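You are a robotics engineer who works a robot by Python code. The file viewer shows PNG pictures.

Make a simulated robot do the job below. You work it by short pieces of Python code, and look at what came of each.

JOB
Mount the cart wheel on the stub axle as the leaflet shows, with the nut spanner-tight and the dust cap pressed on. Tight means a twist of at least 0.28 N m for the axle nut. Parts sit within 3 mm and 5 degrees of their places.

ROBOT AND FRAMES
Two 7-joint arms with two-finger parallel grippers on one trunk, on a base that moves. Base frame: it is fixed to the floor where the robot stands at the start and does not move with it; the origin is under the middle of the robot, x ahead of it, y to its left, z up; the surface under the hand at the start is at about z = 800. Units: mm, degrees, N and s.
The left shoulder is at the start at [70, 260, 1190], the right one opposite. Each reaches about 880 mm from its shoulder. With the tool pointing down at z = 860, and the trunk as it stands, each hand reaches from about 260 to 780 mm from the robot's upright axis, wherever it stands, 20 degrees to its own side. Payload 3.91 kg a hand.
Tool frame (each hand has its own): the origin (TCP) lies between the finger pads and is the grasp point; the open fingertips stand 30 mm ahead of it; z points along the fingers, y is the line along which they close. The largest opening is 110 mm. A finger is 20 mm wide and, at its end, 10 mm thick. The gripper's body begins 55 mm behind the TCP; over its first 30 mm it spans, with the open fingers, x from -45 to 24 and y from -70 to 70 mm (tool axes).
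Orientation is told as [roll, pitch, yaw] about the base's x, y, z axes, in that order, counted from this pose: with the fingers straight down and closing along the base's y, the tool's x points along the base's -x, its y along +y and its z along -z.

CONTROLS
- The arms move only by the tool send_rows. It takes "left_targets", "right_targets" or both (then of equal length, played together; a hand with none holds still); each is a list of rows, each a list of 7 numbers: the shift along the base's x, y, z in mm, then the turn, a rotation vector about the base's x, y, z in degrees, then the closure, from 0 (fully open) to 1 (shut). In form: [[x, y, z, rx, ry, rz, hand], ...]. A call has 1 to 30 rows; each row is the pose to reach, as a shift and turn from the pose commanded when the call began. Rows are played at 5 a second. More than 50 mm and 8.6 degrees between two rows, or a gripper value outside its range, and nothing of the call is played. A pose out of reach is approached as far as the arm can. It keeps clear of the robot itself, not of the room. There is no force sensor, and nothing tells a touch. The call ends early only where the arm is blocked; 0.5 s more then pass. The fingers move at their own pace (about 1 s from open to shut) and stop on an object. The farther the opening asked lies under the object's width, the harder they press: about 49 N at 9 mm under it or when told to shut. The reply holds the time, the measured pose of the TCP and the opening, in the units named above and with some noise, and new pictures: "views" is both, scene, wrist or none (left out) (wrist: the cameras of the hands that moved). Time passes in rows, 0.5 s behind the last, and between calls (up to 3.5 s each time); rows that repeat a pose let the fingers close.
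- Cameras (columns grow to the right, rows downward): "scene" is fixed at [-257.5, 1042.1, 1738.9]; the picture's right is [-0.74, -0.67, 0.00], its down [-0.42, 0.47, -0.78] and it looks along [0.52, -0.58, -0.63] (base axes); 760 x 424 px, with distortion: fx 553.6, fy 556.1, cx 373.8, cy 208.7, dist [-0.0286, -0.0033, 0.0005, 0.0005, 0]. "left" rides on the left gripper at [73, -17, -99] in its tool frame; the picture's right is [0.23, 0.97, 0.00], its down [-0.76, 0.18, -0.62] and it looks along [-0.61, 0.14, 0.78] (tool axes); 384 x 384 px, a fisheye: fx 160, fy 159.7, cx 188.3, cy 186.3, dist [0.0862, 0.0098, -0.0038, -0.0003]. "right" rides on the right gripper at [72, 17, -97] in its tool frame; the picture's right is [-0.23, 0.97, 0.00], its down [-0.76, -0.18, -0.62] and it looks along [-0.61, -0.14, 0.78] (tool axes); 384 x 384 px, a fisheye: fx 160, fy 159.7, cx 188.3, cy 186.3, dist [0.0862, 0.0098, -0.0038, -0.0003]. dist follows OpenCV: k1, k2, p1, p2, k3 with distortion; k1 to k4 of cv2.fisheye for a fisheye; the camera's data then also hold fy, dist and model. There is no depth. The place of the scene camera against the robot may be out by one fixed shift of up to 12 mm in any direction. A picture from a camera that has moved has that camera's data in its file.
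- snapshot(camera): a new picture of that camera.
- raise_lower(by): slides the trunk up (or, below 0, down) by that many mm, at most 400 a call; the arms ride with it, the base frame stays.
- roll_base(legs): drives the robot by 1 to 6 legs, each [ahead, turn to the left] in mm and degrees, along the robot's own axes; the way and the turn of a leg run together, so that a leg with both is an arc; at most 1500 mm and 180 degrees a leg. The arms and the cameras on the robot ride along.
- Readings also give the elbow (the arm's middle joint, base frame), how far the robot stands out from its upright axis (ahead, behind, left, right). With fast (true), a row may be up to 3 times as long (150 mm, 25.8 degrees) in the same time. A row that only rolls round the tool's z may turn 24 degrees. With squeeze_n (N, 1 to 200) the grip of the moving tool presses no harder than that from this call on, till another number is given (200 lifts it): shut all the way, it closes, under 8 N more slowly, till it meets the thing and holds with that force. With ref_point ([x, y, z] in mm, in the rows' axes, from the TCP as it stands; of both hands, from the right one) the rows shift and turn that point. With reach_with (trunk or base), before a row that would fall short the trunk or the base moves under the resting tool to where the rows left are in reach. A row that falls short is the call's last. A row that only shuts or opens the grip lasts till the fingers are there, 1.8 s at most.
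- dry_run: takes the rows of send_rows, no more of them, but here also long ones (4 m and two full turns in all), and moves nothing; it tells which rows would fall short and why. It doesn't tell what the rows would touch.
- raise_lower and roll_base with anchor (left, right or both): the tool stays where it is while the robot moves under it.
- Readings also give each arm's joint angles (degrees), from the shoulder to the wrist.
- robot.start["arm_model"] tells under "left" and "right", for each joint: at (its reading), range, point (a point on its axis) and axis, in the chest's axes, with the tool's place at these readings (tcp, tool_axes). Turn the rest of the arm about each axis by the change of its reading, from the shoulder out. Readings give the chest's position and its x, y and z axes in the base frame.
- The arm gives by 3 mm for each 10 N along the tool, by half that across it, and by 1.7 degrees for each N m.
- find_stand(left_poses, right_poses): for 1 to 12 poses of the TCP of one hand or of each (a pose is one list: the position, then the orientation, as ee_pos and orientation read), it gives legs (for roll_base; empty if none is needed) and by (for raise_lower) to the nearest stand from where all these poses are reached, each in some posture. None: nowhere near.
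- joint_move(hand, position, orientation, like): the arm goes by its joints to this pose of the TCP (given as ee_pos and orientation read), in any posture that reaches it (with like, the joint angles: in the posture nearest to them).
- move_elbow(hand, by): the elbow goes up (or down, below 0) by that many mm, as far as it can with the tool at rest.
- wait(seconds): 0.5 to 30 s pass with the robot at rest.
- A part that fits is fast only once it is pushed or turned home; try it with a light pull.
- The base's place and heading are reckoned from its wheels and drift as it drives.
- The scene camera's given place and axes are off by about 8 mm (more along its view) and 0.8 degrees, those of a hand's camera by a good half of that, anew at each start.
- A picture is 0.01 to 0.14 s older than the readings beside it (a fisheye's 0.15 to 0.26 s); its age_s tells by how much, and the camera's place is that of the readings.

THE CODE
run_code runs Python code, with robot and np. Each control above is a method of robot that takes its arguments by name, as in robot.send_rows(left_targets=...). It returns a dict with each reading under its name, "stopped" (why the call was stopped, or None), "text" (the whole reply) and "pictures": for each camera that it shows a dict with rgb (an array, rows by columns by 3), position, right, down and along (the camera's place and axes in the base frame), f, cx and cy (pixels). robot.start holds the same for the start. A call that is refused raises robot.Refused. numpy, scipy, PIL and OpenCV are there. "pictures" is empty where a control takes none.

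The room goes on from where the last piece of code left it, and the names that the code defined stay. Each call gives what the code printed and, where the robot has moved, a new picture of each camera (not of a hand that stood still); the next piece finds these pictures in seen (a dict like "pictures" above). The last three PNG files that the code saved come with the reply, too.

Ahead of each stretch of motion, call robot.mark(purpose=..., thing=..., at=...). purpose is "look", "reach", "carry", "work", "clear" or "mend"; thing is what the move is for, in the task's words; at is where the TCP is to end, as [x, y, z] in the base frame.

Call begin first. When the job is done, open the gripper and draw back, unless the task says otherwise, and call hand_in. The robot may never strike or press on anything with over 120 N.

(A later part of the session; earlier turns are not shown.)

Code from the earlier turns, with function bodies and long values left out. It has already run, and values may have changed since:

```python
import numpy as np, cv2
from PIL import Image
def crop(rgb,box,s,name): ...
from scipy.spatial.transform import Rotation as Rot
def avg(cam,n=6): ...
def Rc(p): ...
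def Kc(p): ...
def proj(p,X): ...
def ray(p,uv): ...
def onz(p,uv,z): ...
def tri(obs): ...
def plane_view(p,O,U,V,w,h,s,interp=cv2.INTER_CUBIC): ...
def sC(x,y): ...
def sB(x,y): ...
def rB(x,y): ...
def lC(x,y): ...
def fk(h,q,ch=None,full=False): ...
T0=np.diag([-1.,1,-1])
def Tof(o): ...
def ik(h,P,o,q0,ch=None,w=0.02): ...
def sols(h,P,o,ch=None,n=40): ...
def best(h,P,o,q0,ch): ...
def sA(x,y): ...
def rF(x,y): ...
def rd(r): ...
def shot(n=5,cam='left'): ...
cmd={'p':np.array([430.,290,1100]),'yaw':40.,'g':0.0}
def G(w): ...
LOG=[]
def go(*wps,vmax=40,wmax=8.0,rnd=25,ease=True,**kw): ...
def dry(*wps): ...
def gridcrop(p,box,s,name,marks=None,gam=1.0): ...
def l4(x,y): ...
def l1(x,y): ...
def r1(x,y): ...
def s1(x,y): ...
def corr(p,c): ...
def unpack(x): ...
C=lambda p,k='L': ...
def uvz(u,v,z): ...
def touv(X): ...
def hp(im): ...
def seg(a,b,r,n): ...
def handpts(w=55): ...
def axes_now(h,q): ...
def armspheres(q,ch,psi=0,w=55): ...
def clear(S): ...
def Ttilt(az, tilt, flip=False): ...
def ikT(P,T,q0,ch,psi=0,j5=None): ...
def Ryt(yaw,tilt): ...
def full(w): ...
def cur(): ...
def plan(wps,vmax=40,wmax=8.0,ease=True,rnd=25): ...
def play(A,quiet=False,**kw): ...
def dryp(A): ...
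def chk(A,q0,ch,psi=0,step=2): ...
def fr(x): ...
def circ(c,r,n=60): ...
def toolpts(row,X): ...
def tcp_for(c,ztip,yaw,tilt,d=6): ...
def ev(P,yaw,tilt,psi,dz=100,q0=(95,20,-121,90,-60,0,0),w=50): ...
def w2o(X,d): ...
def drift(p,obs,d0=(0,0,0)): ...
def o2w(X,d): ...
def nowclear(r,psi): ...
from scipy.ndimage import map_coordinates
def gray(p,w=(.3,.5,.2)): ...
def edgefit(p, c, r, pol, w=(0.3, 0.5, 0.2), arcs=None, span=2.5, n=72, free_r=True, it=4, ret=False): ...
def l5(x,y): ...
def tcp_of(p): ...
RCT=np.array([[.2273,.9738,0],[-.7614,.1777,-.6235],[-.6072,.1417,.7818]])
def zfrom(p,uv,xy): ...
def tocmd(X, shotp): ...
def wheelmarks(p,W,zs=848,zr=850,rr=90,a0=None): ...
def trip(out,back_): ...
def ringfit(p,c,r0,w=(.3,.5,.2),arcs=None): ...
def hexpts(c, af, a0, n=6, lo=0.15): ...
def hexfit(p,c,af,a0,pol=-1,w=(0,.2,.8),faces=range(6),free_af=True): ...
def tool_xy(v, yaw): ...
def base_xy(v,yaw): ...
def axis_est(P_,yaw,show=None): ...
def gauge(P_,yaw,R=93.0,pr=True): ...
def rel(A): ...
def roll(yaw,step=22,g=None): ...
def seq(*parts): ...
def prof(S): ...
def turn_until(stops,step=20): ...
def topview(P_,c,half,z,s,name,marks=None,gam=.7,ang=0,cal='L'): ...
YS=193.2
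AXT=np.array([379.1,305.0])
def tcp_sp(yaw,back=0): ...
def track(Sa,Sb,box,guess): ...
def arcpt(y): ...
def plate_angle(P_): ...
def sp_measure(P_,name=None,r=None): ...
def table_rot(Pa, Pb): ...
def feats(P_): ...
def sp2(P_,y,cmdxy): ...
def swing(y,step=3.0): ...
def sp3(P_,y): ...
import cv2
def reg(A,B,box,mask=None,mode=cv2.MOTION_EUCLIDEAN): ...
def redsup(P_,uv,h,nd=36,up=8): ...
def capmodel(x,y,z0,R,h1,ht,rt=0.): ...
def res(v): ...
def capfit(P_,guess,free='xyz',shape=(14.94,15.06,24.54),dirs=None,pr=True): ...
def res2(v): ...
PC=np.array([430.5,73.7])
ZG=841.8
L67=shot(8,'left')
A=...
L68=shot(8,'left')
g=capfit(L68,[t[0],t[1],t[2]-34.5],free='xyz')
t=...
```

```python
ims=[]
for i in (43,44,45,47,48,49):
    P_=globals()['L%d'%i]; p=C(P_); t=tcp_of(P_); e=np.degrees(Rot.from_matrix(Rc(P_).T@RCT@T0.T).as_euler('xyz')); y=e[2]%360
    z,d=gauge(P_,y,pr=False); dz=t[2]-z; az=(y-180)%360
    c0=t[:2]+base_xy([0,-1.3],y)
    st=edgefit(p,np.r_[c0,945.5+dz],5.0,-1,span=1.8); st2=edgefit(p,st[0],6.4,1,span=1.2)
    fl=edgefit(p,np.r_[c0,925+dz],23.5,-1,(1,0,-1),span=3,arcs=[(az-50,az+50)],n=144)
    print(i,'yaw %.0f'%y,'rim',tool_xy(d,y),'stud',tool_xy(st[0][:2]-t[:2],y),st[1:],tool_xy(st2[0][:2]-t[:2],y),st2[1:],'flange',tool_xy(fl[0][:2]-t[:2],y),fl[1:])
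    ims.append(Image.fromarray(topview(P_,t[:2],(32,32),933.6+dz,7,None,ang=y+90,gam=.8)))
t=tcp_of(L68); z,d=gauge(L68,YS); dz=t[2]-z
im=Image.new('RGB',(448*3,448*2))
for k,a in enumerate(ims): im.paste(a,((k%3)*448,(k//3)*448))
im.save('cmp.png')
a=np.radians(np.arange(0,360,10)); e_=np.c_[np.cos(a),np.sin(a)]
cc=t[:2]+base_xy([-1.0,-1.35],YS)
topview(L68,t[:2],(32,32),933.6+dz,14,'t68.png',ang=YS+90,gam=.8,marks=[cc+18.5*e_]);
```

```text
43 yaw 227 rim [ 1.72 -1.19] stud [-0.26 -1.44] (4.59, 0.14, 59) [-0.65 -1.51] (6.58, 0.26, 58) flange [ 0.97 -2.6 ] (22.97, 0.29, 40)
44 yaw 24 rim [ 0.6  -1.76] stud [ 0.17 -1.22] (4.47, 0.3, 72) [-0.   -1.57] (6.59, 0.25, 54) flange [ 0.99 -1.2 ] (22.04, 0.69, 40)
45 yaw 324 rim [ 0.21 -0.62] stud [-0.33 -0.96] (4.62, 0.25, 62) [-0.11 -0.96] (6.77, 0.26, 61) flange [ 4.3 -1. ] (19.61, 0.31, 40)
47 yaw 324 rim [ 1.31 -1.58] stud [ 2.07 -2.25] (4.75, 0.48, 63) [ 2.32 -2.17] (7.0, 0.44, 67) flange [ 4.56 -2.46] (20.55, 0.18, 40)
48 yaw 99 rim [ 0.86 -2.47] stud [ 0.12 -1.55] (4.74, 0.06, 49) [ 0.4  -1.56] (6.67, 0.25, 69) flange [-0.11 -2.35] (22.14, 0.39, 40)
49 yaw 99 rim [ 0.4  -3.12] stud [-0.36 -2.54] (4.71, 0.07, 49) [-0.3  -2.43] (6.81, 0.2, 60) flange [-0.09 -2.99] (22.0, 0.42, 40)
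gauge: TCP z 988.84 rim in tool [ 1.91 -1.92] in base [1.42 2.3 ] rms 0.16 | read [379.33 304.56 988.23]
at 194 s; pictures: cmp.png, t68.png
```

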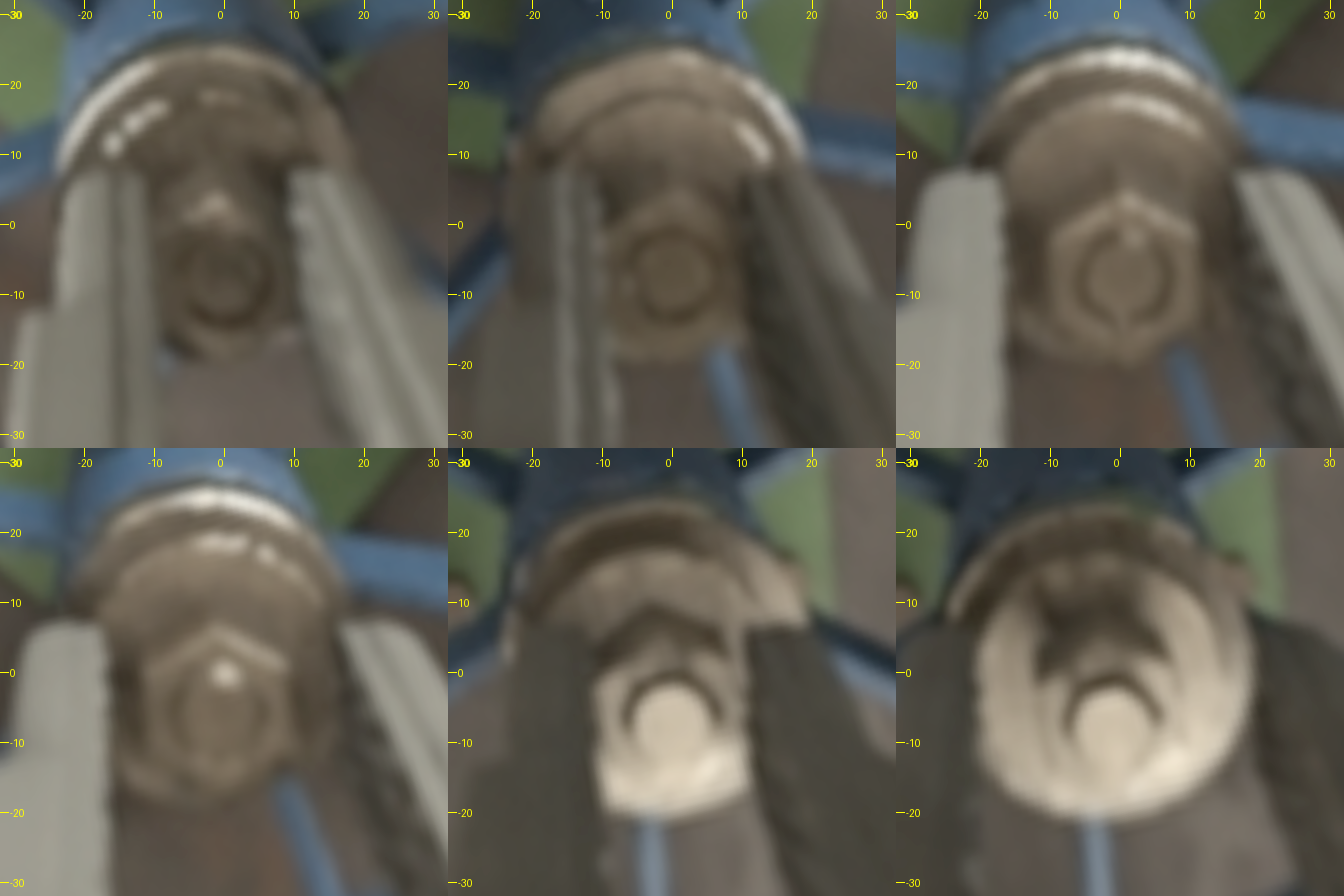

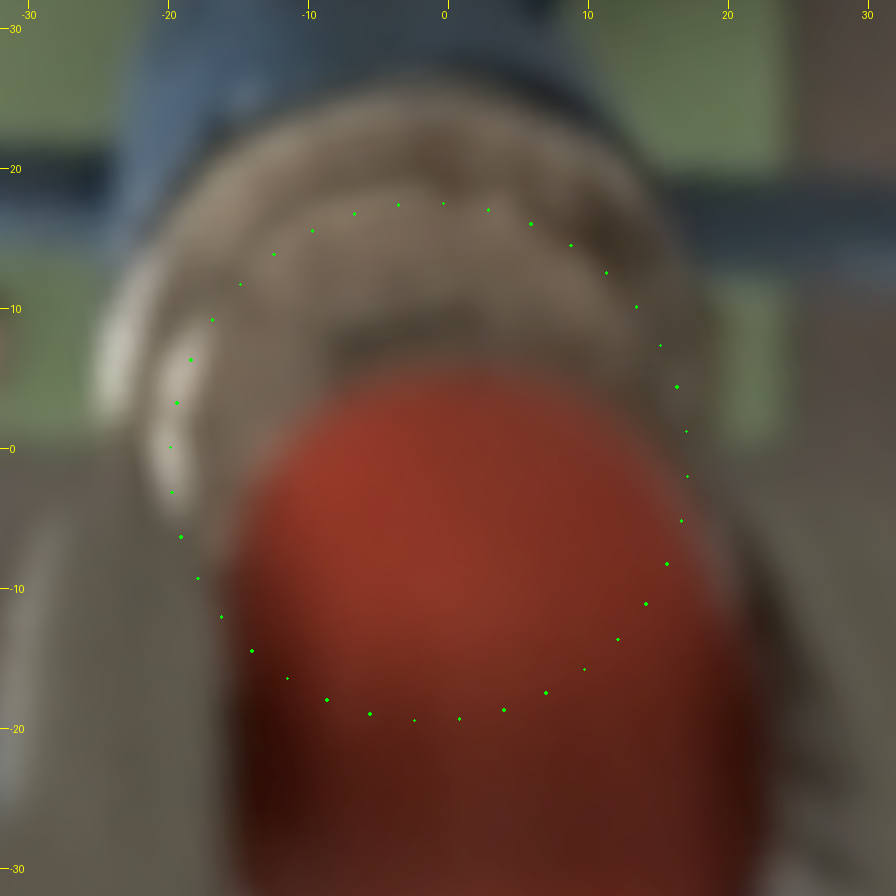

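```python
AC=np.array([380.35,305.8])
robot.mark(purpose='carry',thing='dust cap',at=[380.35,305.8,968.0])
r=play([(*AC,983,YS,1,0),(*AC,979.5,YS,1,0),(*AC,979.5,YS,1,0)])
L69=shot(8,'left')
def capcheck(P_,name):
    t=tcp_of(P_); z,d=gauge(P_,YS); dz=t[2]-z
    st=np.array(tool_xy(d,YS))+[-0.9-0.51,0.1-0.02]
    g=capfit(P_,[t[0],t[1],t[2]-34.6],free='xy')
    print('stud in tool',st.round(2),'cap rim z %.2f'%(z-34.6))
    a=np.radians(np.arange(0,360,10)); e_=np.c_[np.cos(a),np.sin(a)]
    cc=t[:2]+base_xy([-1.0,-1.35],YS)
    topview(P_,t[:2],(32,32),933.6+dz,14,name,ang=YS+90,gam=.8,marks=[cc+18.5*e_])
capcheck(L69,'t69.png')
```

```text
cmd [380.35 305.8  979.5  193.2    1.     0.  ] | got [379.4, 308.0, 979.2] [0.5, 0.1, -166.8] w 29.9 q [106.0, 50.8, -126.2, 136.3, -65.7, -9.7, 6.5] ch 1288.9 None []
gauge: TCP z 978.47 rim in tool [ 1.   -1.41] in base [0.65 1.6 ] rms 0.15 | read [380.46 306.91 980.06]
cap base [379.48 307.81 945.46] rms 0.64 rel TCP [ -0.98   0.9  -34.6 ] tool xy [-0.75 -1.09]
stud in tool [-0.41 -1.33] cap rim z 943.87
at 194 s; pictures: scene, left, t69.png
```

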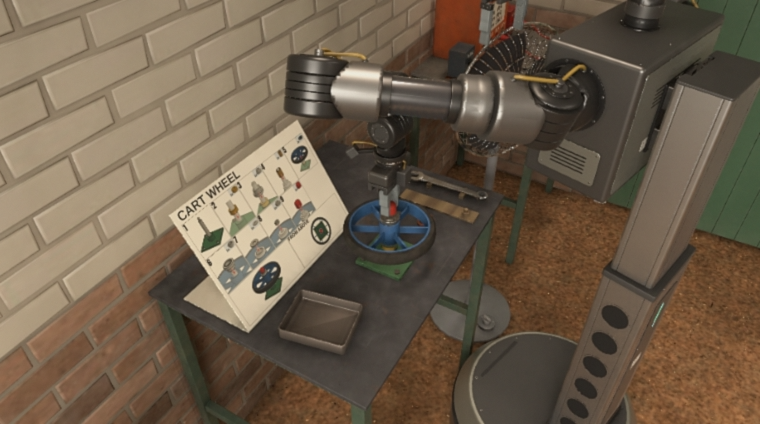

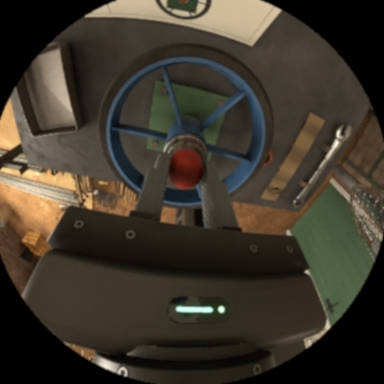

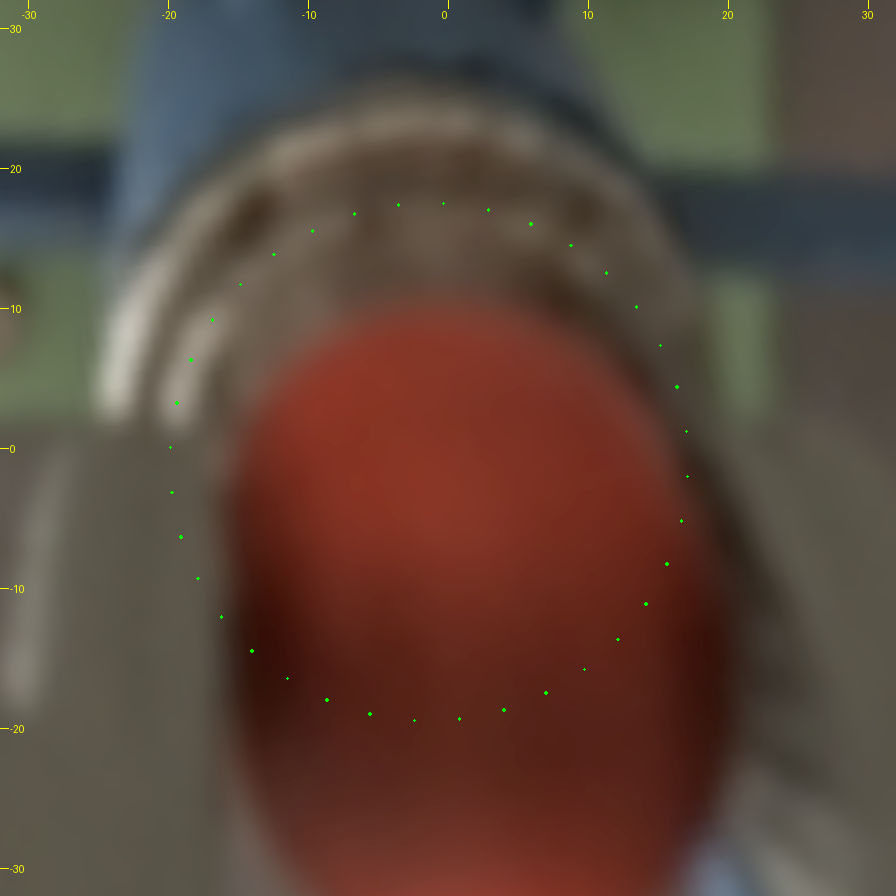

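```python
AC=np.array([380.6,305.85])
robot.mark(purpose='work',thing='dust cap',at=[380.6,305.85,968.0])
r=play([(*AC,z,YS,1,0) for z in (977.5,975,972.5,970.2,968.5,968.5)])
L70=shot(8,'left')
capcheck(L70,'t70.png')
print('cap in the grip',reg(L69,L70,(170,170,200,192),mode=cv2.MOTION_TRANSLATION))
```

```text
cmd [380.6  305.85 968.5  193.2    1.     0.  ] | got [378.9, 306.7, 969.3] [0.3, 0.3, -166.8] w 29.9 q [104.1, 51.1, -124.9, 135.9, -66.5, -10.5, 6.2] ch 1285.8 None []
gauge: TCP z 969.22 rim in tool [ 1.45 -1.18] in base [1.14 1.48] rms 0.14 | read [379.33 305.87 970.09]
cap base [379.31 306.59 935.49] rms 0.88 rel TCP [ -0.02   0.72 -34.6 ] tool xy [ 0.14 -0.7 ]
stud in tool [ 0.04 -1.1 ] cap rim z 934.62
cap in the grip (array([-0.48,  1.69]), 0.0, 0.918)
at 196 s; pictures: scene, left, t70.png
```

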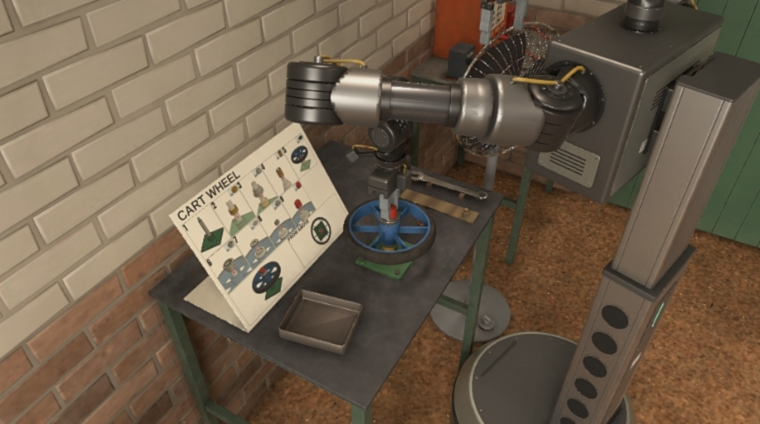

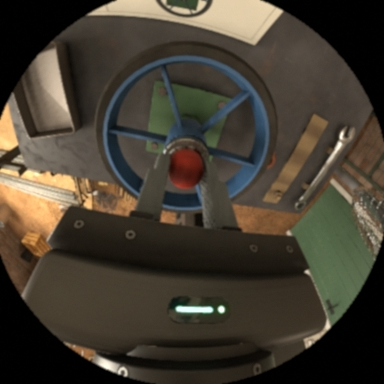

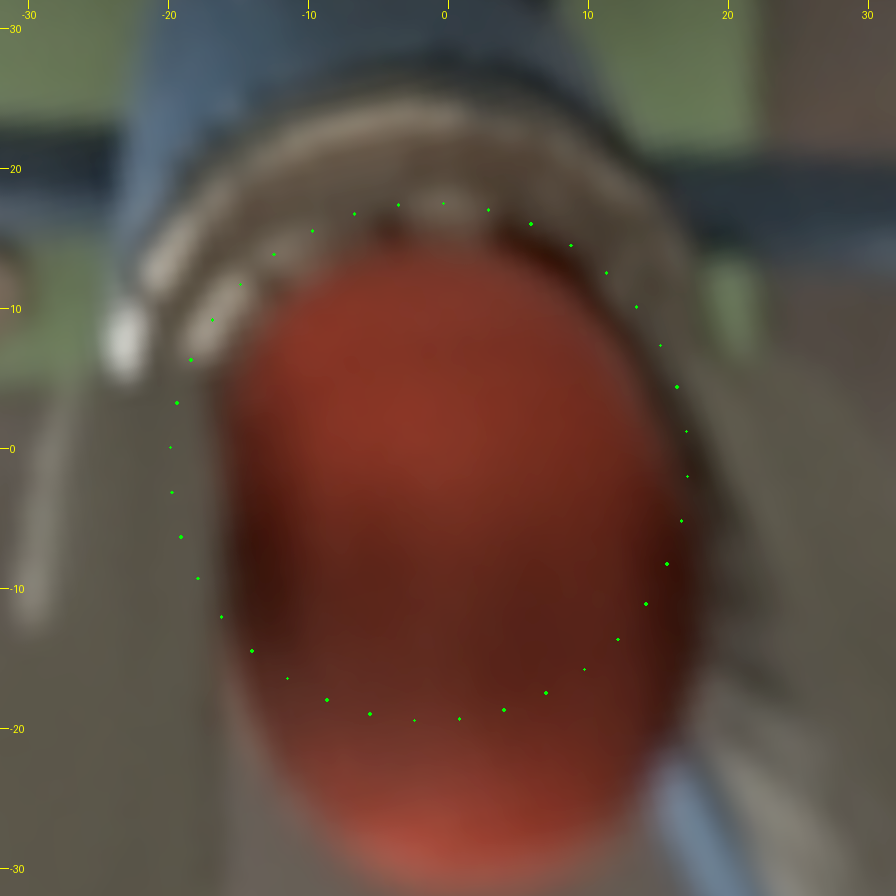

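```python
robot.mark(purpose='work',thing='dust cap',at=[380.6,305.85,967.5])
r=play([(*AC,z,YS,1,0) for z in (966.5,964,962,960.5,960.5,960.5)])
L71=shot(8,'left')
capcheck(L71,'t71.png')
ims=[Image.fromarray(P_['rgb']).crop((155,128,217,198)).resize((496,560),Image.BICUBIC) for P_ in (L69,L70,L71)]
im=Image.new('RGB',(496*3,560))
for k,a in enumerate(ims): im.paste(a,(k*496,0))
im.save('cmp.png')
```

```text
cmd [380.6  305.85 960.5  193.2    1.     0.  ] | got [378.4, 306.5, 969.5] [0.3, 0.4, -166.8] w 29.9 q [103.8, 51.2, -124.8, 135.6, -66.5, -10.7, 5.9] ch 1285.5 None []
gauge: TCP z 968.17 rim in tool [ 1.61 -1.4 ] in base [1.24 1.73] rms 0.13 | read [379.13 306.6  968.22]
cap base [379.31 307.41 933.62] rms 0.84 rel TCP [  0.18   0.81 -34.6 ] tool xy [ 0.36 -0.75]
stud in tool [ 0.2  -1.32] cap rim z 933.57
at 197 s; pictures: scene, t71.png, cmp.png
```

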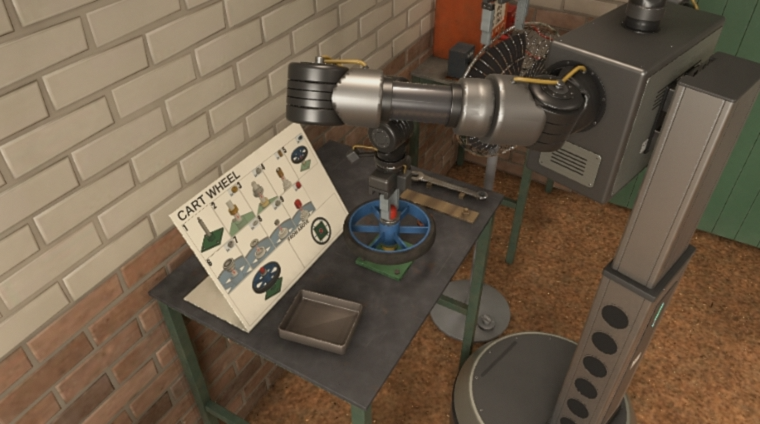

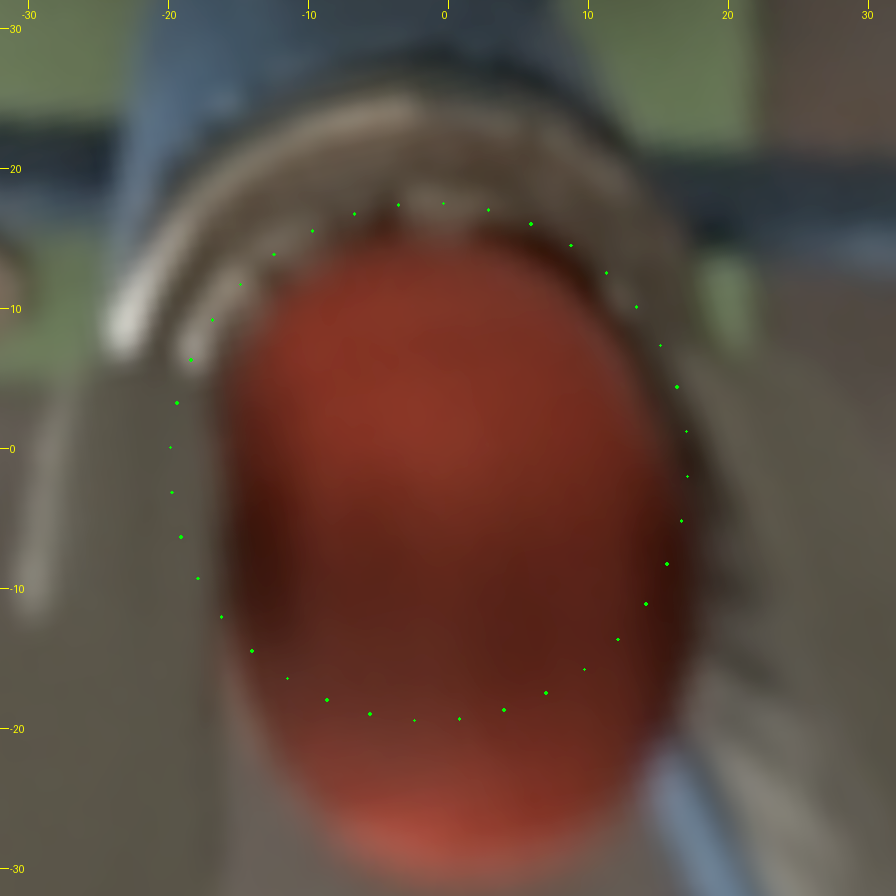

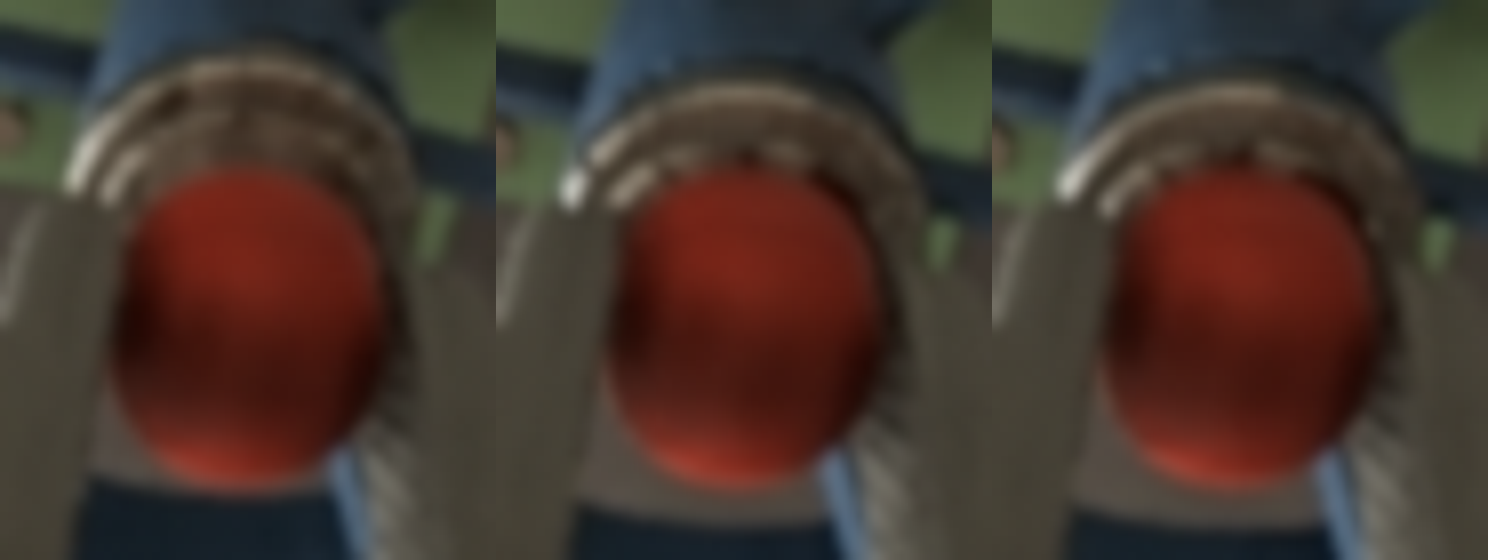

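```python
r=play([(*AC,z,YS,1,0) for z in (958.5,957,957,957)])
L72=shot(8,'left')
capcheck(L72,'t72.png')
def capedge(P_):
    p=C(P_); D,s,m=redsup(P_,np.array([185,168]),32,nd=72); return s[[14,18,22,50,54,58]].round(2)
for P_ in (L68,L69,L70,L71,L72): print(capedge(P_))
```

```text
cmd [380.6  305.85 957.   193.2    1.     0.  ] | got [378.4, 307.5, 967.5] [0.2, 0.4, -166.7] w 29.9 q [103.4, 51.1, -124.8, 135.4, -66.4, -11.2, 5.8] ch 1285.5 None []
gauge: TCP z 966.53 rim in tool [ 1.59 -1.56] in base [1.19 1.88] rms 0.13 | read [377.48 307.11 966.87]
cap base [377.08 308.22 932.27] rms 0.94 rel TCP [ -0.4    1.12 -34.6 ] tool xy [-0.14 -1.18]
stud in tool [ 0.18 -1.48] cap rim z 931.93
[ 240.63  187.94  114.63 -202.4  -149.31  -76.  ]
[ 240.26  187.44  113.96 -202.65 -149.19  -75.99]
[ 240.35  187.56  114.1  -202.52 -148.44  -74.04]
[ 240.35  187.44  114.06 -202.24 -147.94  -74.54]
[ 241.36  188.44  115.08 -201.58 -149.56  -75.3 ]
at 198 s; pictures: scene, t72.png
```

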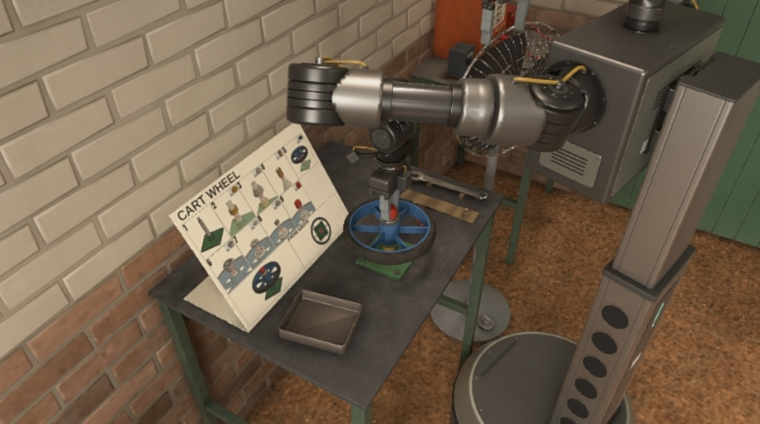

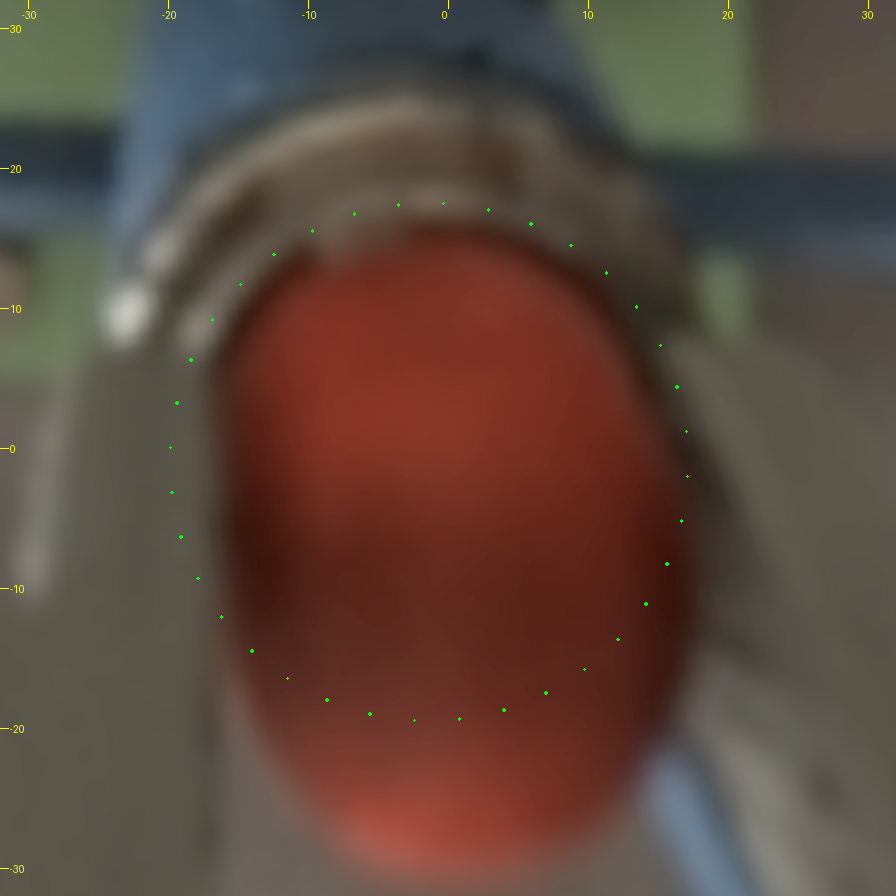

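```python
robot.mark(purpose='work',thing='dust cap',at=[380.6,305.85,972.5])
r=play([(*AC,z,YS,1,0) for z in (961,965,967.2)])
r=play([(*AC,z,YS,1,0) for z in (967.4,968.5,970.5,972.5,972.5)],squeeze_n=3)
L73=shot(8,'left')
capcheck(L73,'t73.png')
for P_ in (L71,L72,L73): print(capedge(P_))
ims=[Image.fromarray(P_['rgb']).crop((155,128,217,198)).resize((496,560),Image.BICUBIC) for P_ in (L71,L72,L73)]
im=Image.new('RGB',(496*3,560))
for k,a in enumerate(ims): im.paste(a,(k*496,0))
im.save('cmp.png')
```

```text
cmd [380.6  305.85 967.2  193.2    1.     0.  ] | got [378.4, 307.5, 967.5] [0.3, 0.4, -166.9] w 29.9 q [103.5, 51.1, -124.7, 135.9, -66.6, -11.1, 6.2] ch 1285.8 None []
cmd [380.6  305.85 972.5  193.2    1.     0.  ] | got [379.8, 308.0, 973.0] [0.7, 0.1, -166.9] w 30.7 q [104.3, 51.7, -124.3, 136.1, -66.8, -10.1, 5.9] ch 1286.2 None []
gauge: TCP z 971.75 rim in tool [ 0.49 -0.96] in base [0.26 1.05] rms 0.15 | read [380.69 307.48 973.05]
cap base [378.53 307.55 938.45] rms 0.83 rel TCP [ -2.16   0.07 -34.6 ] tool xy [-2.08 -0.56]
stud in tool [-0.92 -0.88] cap rim z 937.15
[ 240.35  187.44  114.06 -202.24 -147.94  -74.54]
[ 241.36  188.44  115.08 -201.58 -149.56  -75.3 ]
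[ 241.78  188.94  115.78 -204.04 -150.94  -75.86]
at 200 s; pictures: scene, left, t73.png, cmp.png
```

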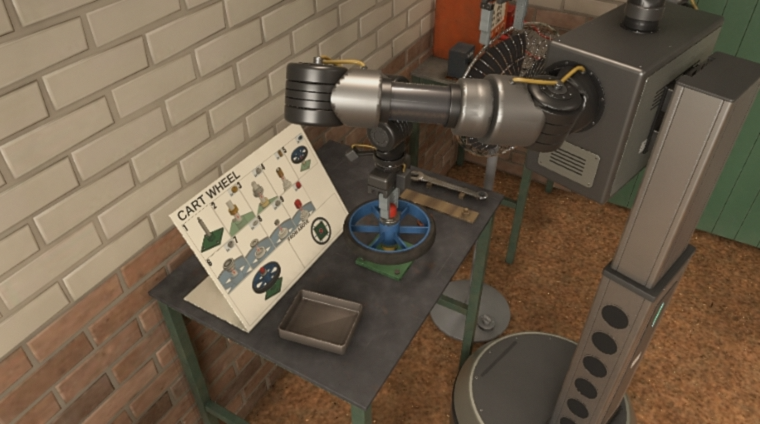

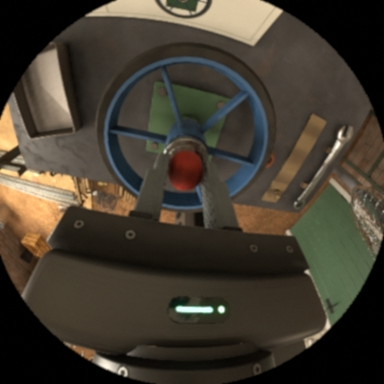

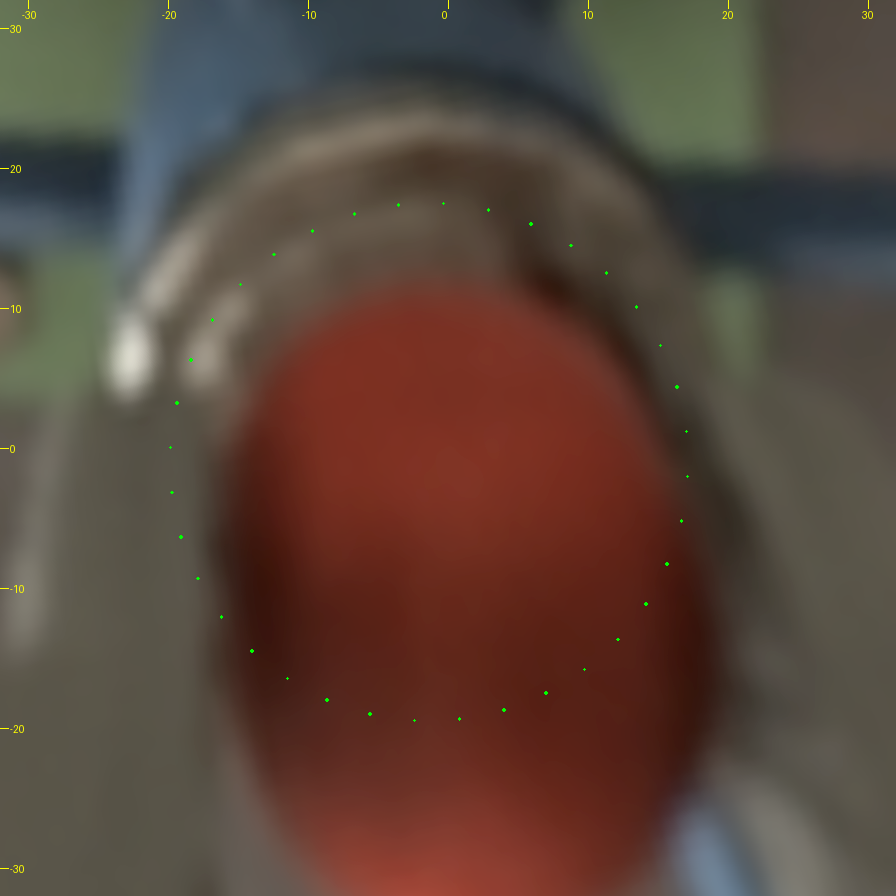

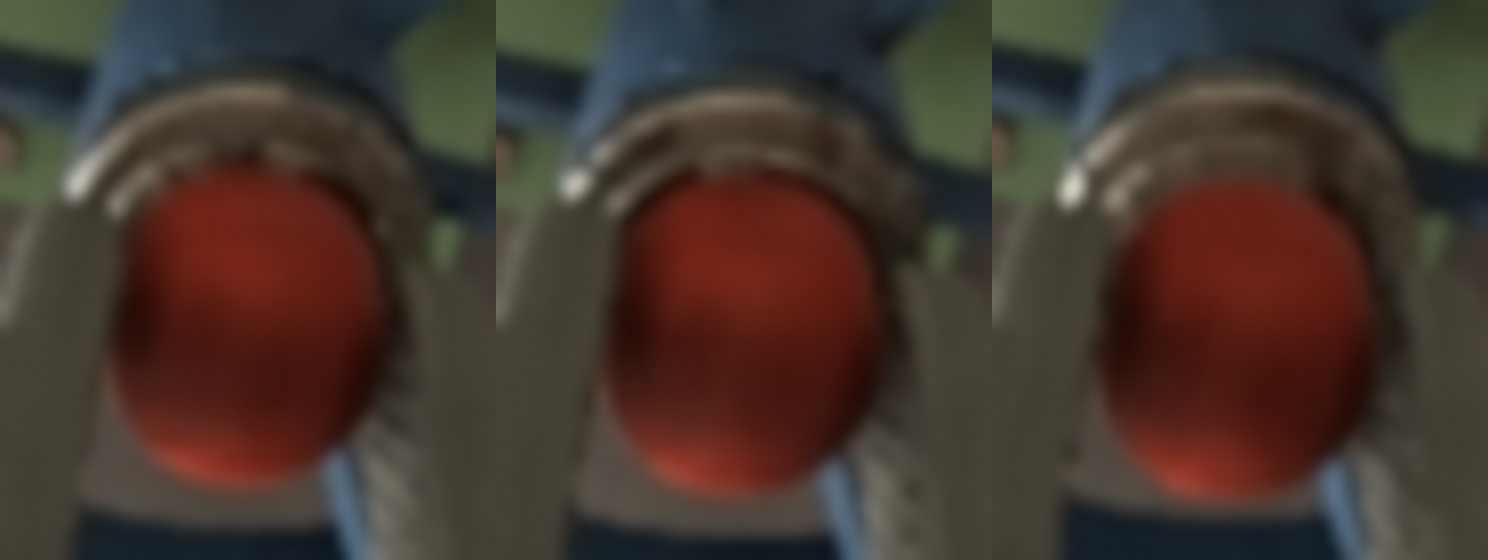

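```python
def capz(P_,pr=True,nm=''):
    p=C(P_); t=tcp_of(P_); z,d=gauge(P_,YS,pr=False); dz=t[2]-z
    st=np.array(tool_xy(d,YS))+[-1.41,0.08]; c=t[:2]+base_xy(st,YS)
    rgb=P_['rgb'].astype(float); q=rgb[...,0]-rgb[...,1]*1.25
    out=[]
    for angs in (np.arange(60,135,5),np.arange(245,310,5)):
        zs=[]
        for a in np.radians(angs):
            D=np.array([np.cos(a),np.sin(a)])
            f=lambda zz:proj(p,capmodel(*c,zz+dz,15.3,15.06,24.9))
            U=f(935.); u=U[(U@D).argmax()]; s=np.linspace(-5,5,101); L=u+s[:,None]*D
            I=map_coordinates(q,[L[:,1],L[:,0]],order=3); g=-np.gradient(I); W=np.maximum(g-.5*g.max(),0); e=(u@D)+(W*s).sum()/W.sum()
            s0=(f(933.)@D).max(); s1=(f(938.)@D).max(); zs.append(933+5*(e-s0)/(s1-s0))
        out.append(np.median(zs))
    if pr: print(nm,'TCP z %.2f'%z,'stud',st.round(2),'cap rim z by far edge %.2f, by near edge %.2f, mean %.2f'%(out[0],out[1],np.mean(out)),' rim below TCP %.2f'%(z-np.mean(out)))
    return out
for nm in ('L70','L71','L72','L73'): capz(globals()[nm],nm=nm)
S73=shot(12,'scene')
gridcrop(S73,(365,185,415,240),18,'s73.png',gam=.8)
for c,r in LOG[-7:]: print(c.round(1),r['time_s'] if 'time_s' in r else '',r['left_ee_pos'],r['left_orientation'],r['left_width'])
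print(LOG[-1][1]['text'])
```

```text
L70 TCP z 969.22 stud [ 0.04 -1.1 ] cap rim z by far edge 936.90, by near edge 934.96, mean 935.93  rim below TCP 33.29
L71 TCP z 968.17 stud [ 0.2  -1.32] cap rim z by far edge 936.11, by near edge 934.30, mean 935.20  rim below TCP 32.96
L72 TCP z 966.53 stud [ 0.18 -1.48] cap rim z by far edge 935.87, by near edge 933.28, mean 934.57  rim below TCP 31.96
L73 TCP z 971.75 stud [-0.92 -0.88] cap rim z by far edge 940.74, by near edge 939.52, mean 940.13  rim below TCP 31.62
[379.1 305.  988.  193.2   1.    0. ] 193.6 [379.3, 304.9, 988.8] [0.3, 0.1, -166.9] 29.9
[380.4 305.8 979.5 193.2   1.    0. ] 194.4 [379.4, 308.0, 979.2] [0.5, 0.1, -166.8] 29.9
[380.6 305.8 968.5 193.2   1.    0. ] 195.7 [378.9, 306.7, 969.3] [0.3, 0.3, -166.8] 29.9
[380.6 305.8 960.5 193.2   1.    0. ] 197.0 [378.4, 306.5, 969.5] [0.3, 0.4, -166.8] 29.9
[380.6 305.8 957.  193.2   1.    0. ] 197.9 [378.4, 307.5, 967.5] [0.2, 0.4, -166.7] 29.9
[380.6 305.8 967.2 193.2   1.    0. ] 198.7 [378.4, 307.5, 967.5] [0.3, 0.4, -166.9] 29.9
[380.6 305.8 972.5 193.2   1.    0. ] 200.1 [379.8, 308.0, 973.0] [0.7, 0.1, -166.9] 30.7
time_s: 200.1
left_ee_pos: [379.8, 308.0, 973.0]
left_orientation: [0.7, 0.1, -166.9]
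left_width: 30.7
left_joint angles: [104.3, 51.7, -124.3, 136.1, -66.8, -10.1, 5.9]
left_elbow: [349.2, 524.4, 1332.3]
right_ee_pos: [316.3, 22.9, 1318.8]
right_orientation: [-0.1, 0.1, -3.1]
right_width: 109.9
right_joint angles: [137.2, -2.6, -80.0, 105.3, -80.5, 46.9, -153.5]
right_elbow: [307.6, -228.9, 1566.4]
left joints allow a turn about the tool's z of: [170.0, -160.0]
trunk travel left (down, up): [-798.0, 142.0]
robot x, y, heading: [-1.4, 1.0, -3.3]
stands out: [454.0, 284.0, 619.0, 323.0]
chest position: [1.0, -0.1, 1286.2]
chest axes: [[0.9985, -0.0543, -0.0001], [0.0543, 0.9985, -0.0001], [0.0001, 0.0001, 1.0]]
at 200 s; pictures: s73.png
```

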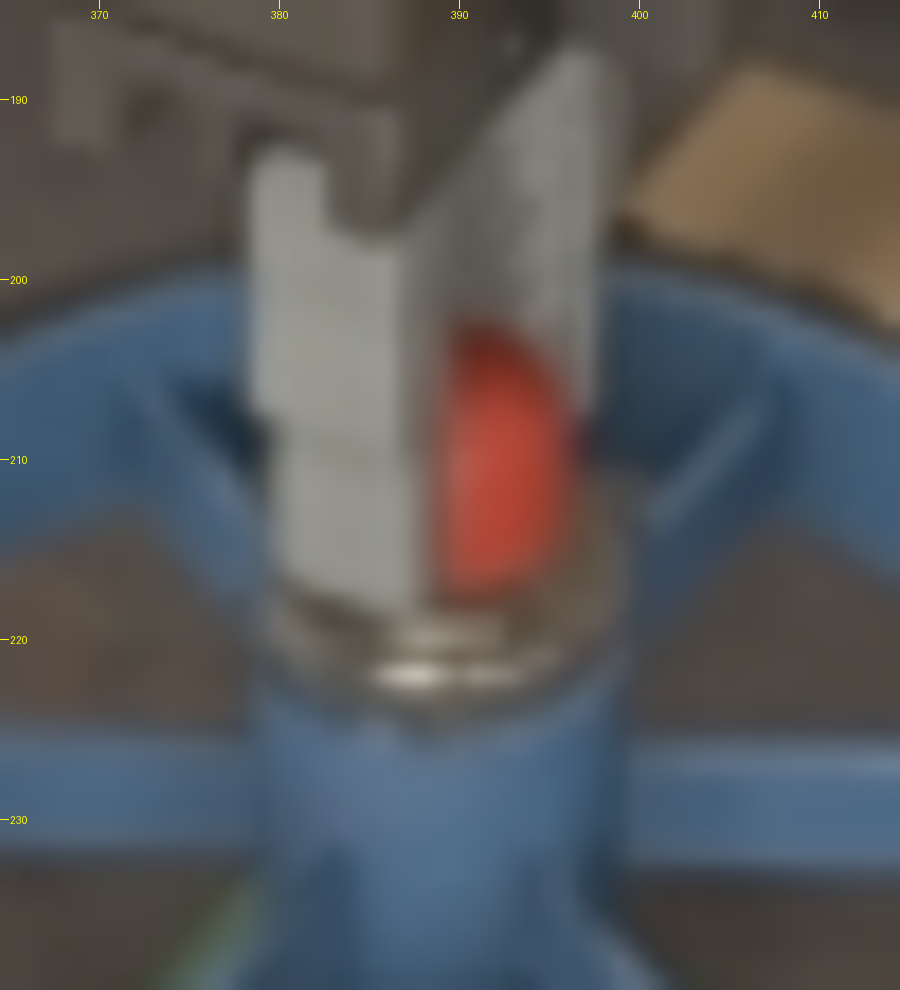

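```python
robot.mark(purpose='mend',thing='dust cap',at=[380.6,305.85,966.0])
r=play([(*AC,z,YS,1,0) for z in (970.5,968.5,967,965.8,965.8)])
L74=shot(8,'left'); S74=shot(12,'scene')
capz(L74,nm='L74')
for P_ in (L71,L72,L73,L74): print(capedge(P_))
ims=[Image.fromarray(P_['rgb']).crop((155,128,217,198)).resize((496,560),Image.BICUBIC) for P_ in (L72,L73,L74)]
im=Image.new('RGB',(496*3,560))
for k,a in enumerate(ims): im.paste(a,(k*496,0))
im.save('cmp.png')
gridcrop(S74,(365,185,415,240),18,'s74.png',gam=.8)
```

```text
cmd [380.6  305.85 965.8  193.2    1.     0.  ] | got [380.0, 308.0, 967.1] [0.6, 0.2, -166.9] w 30.7 q [103.3, 51.5, -124.4, 135.6, -66.5, -10.9, 5.5] ch 1286.2 None []
L74 TCP z 967.71 stud [-1.18 -1.18] cap rim z by far edge 936.29, by near edge 932.88, mean 934.58  rim below TCP 33.13
[ 240.35  187.44  114.06 -202.24 -147.94  -74.54]
[ 241.36  188.44  115.08 -201.58 -149.56  -75.3 ]
[ 241.78  188.94  115.78 -204.04 -150.94  -75.86]
[ 241.82  189.06  115.8  -202.74 -149.19  -75.28]
at 201 s; pictures: scene, left, cmp.png, s74.png
```

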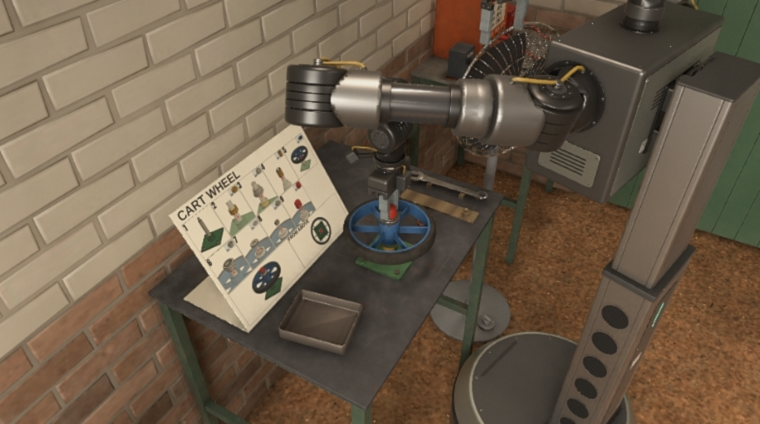

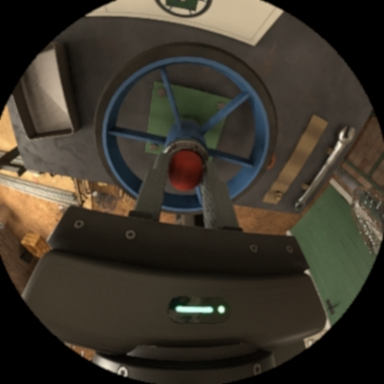

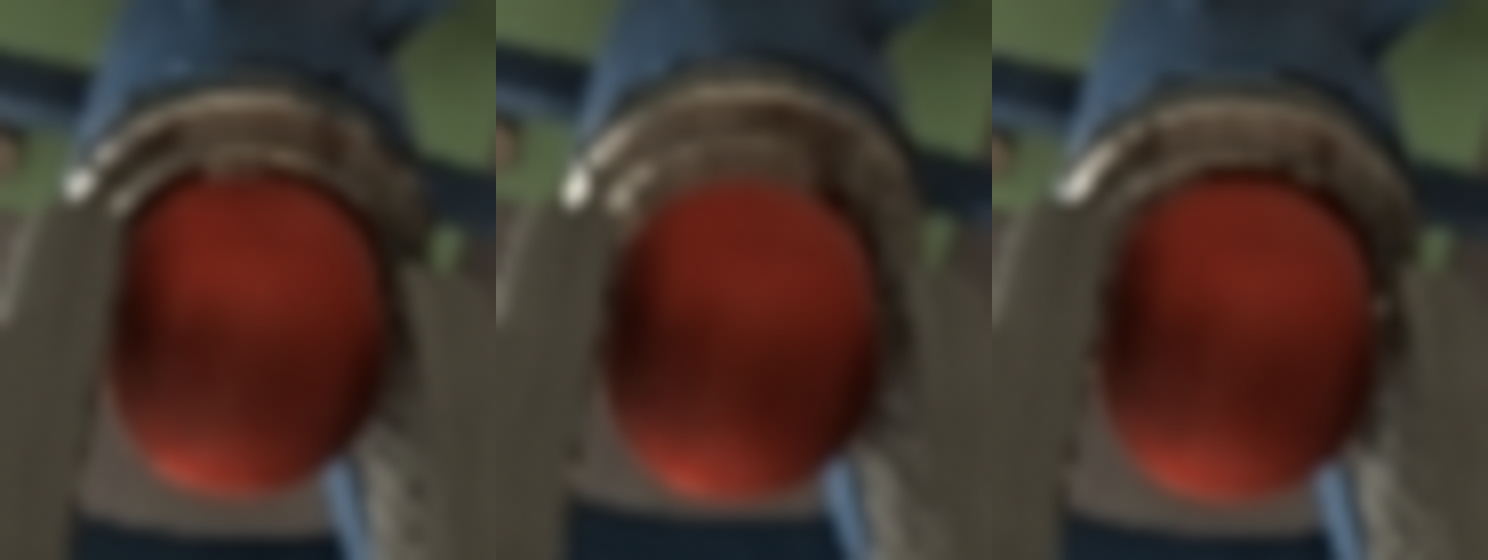

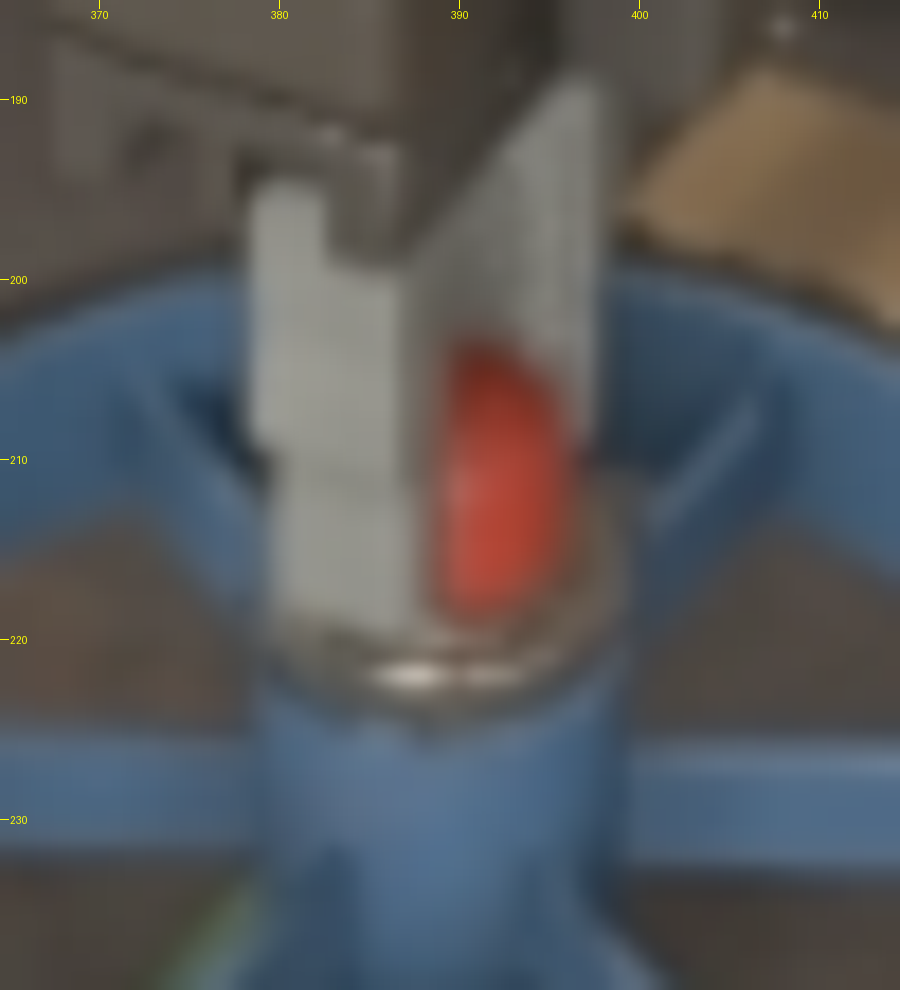

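```python
AC=np.array([379.7,305.4])
robot.mark(purpose='mend',thing='dust cap',at=[379.7,305.4,988.0])
p0=cmd['p'].copy()
r=play([(*p0[:2],966.8,YS,G(40),0),(*p0[:2],967.5,YS,G(40),0),(*AC,978,YS,G(40),0),(*AC,991,YS,G(40),0),(*AC,995,YS,G(34),0),(*AC,995,YS,1,0)],squeeze_n=200)
L75=shot(8,'left'); S75=shot(16,'scene')
capz(L75,nm='L75')
gridcrop(L75,(150,120,225,195),13,'c75.png',gam=.8)
gridcrop(S75,(365,180,415,235),18,'s75.png',gam=.8)
```

```text
cmd [379.7 305.4 995.  193.2   1.    0. ] | got [379.6, 307.0, 995.8] [0.4, 0.1, -166.7] w 0.0 q [107.7, 51.9, -122.8, 138.1, -69.0, -6.4, 8.1] ch 1285.7 None []
L75 TCP z 994.15 stud [ 0.01 -1.52] cap rim z by far edge 934.84, by near edge 933.36, mean 934.10  rim below TCP 60.05
at 203 s; pictures: scene, left, c75.png, s75.png
```

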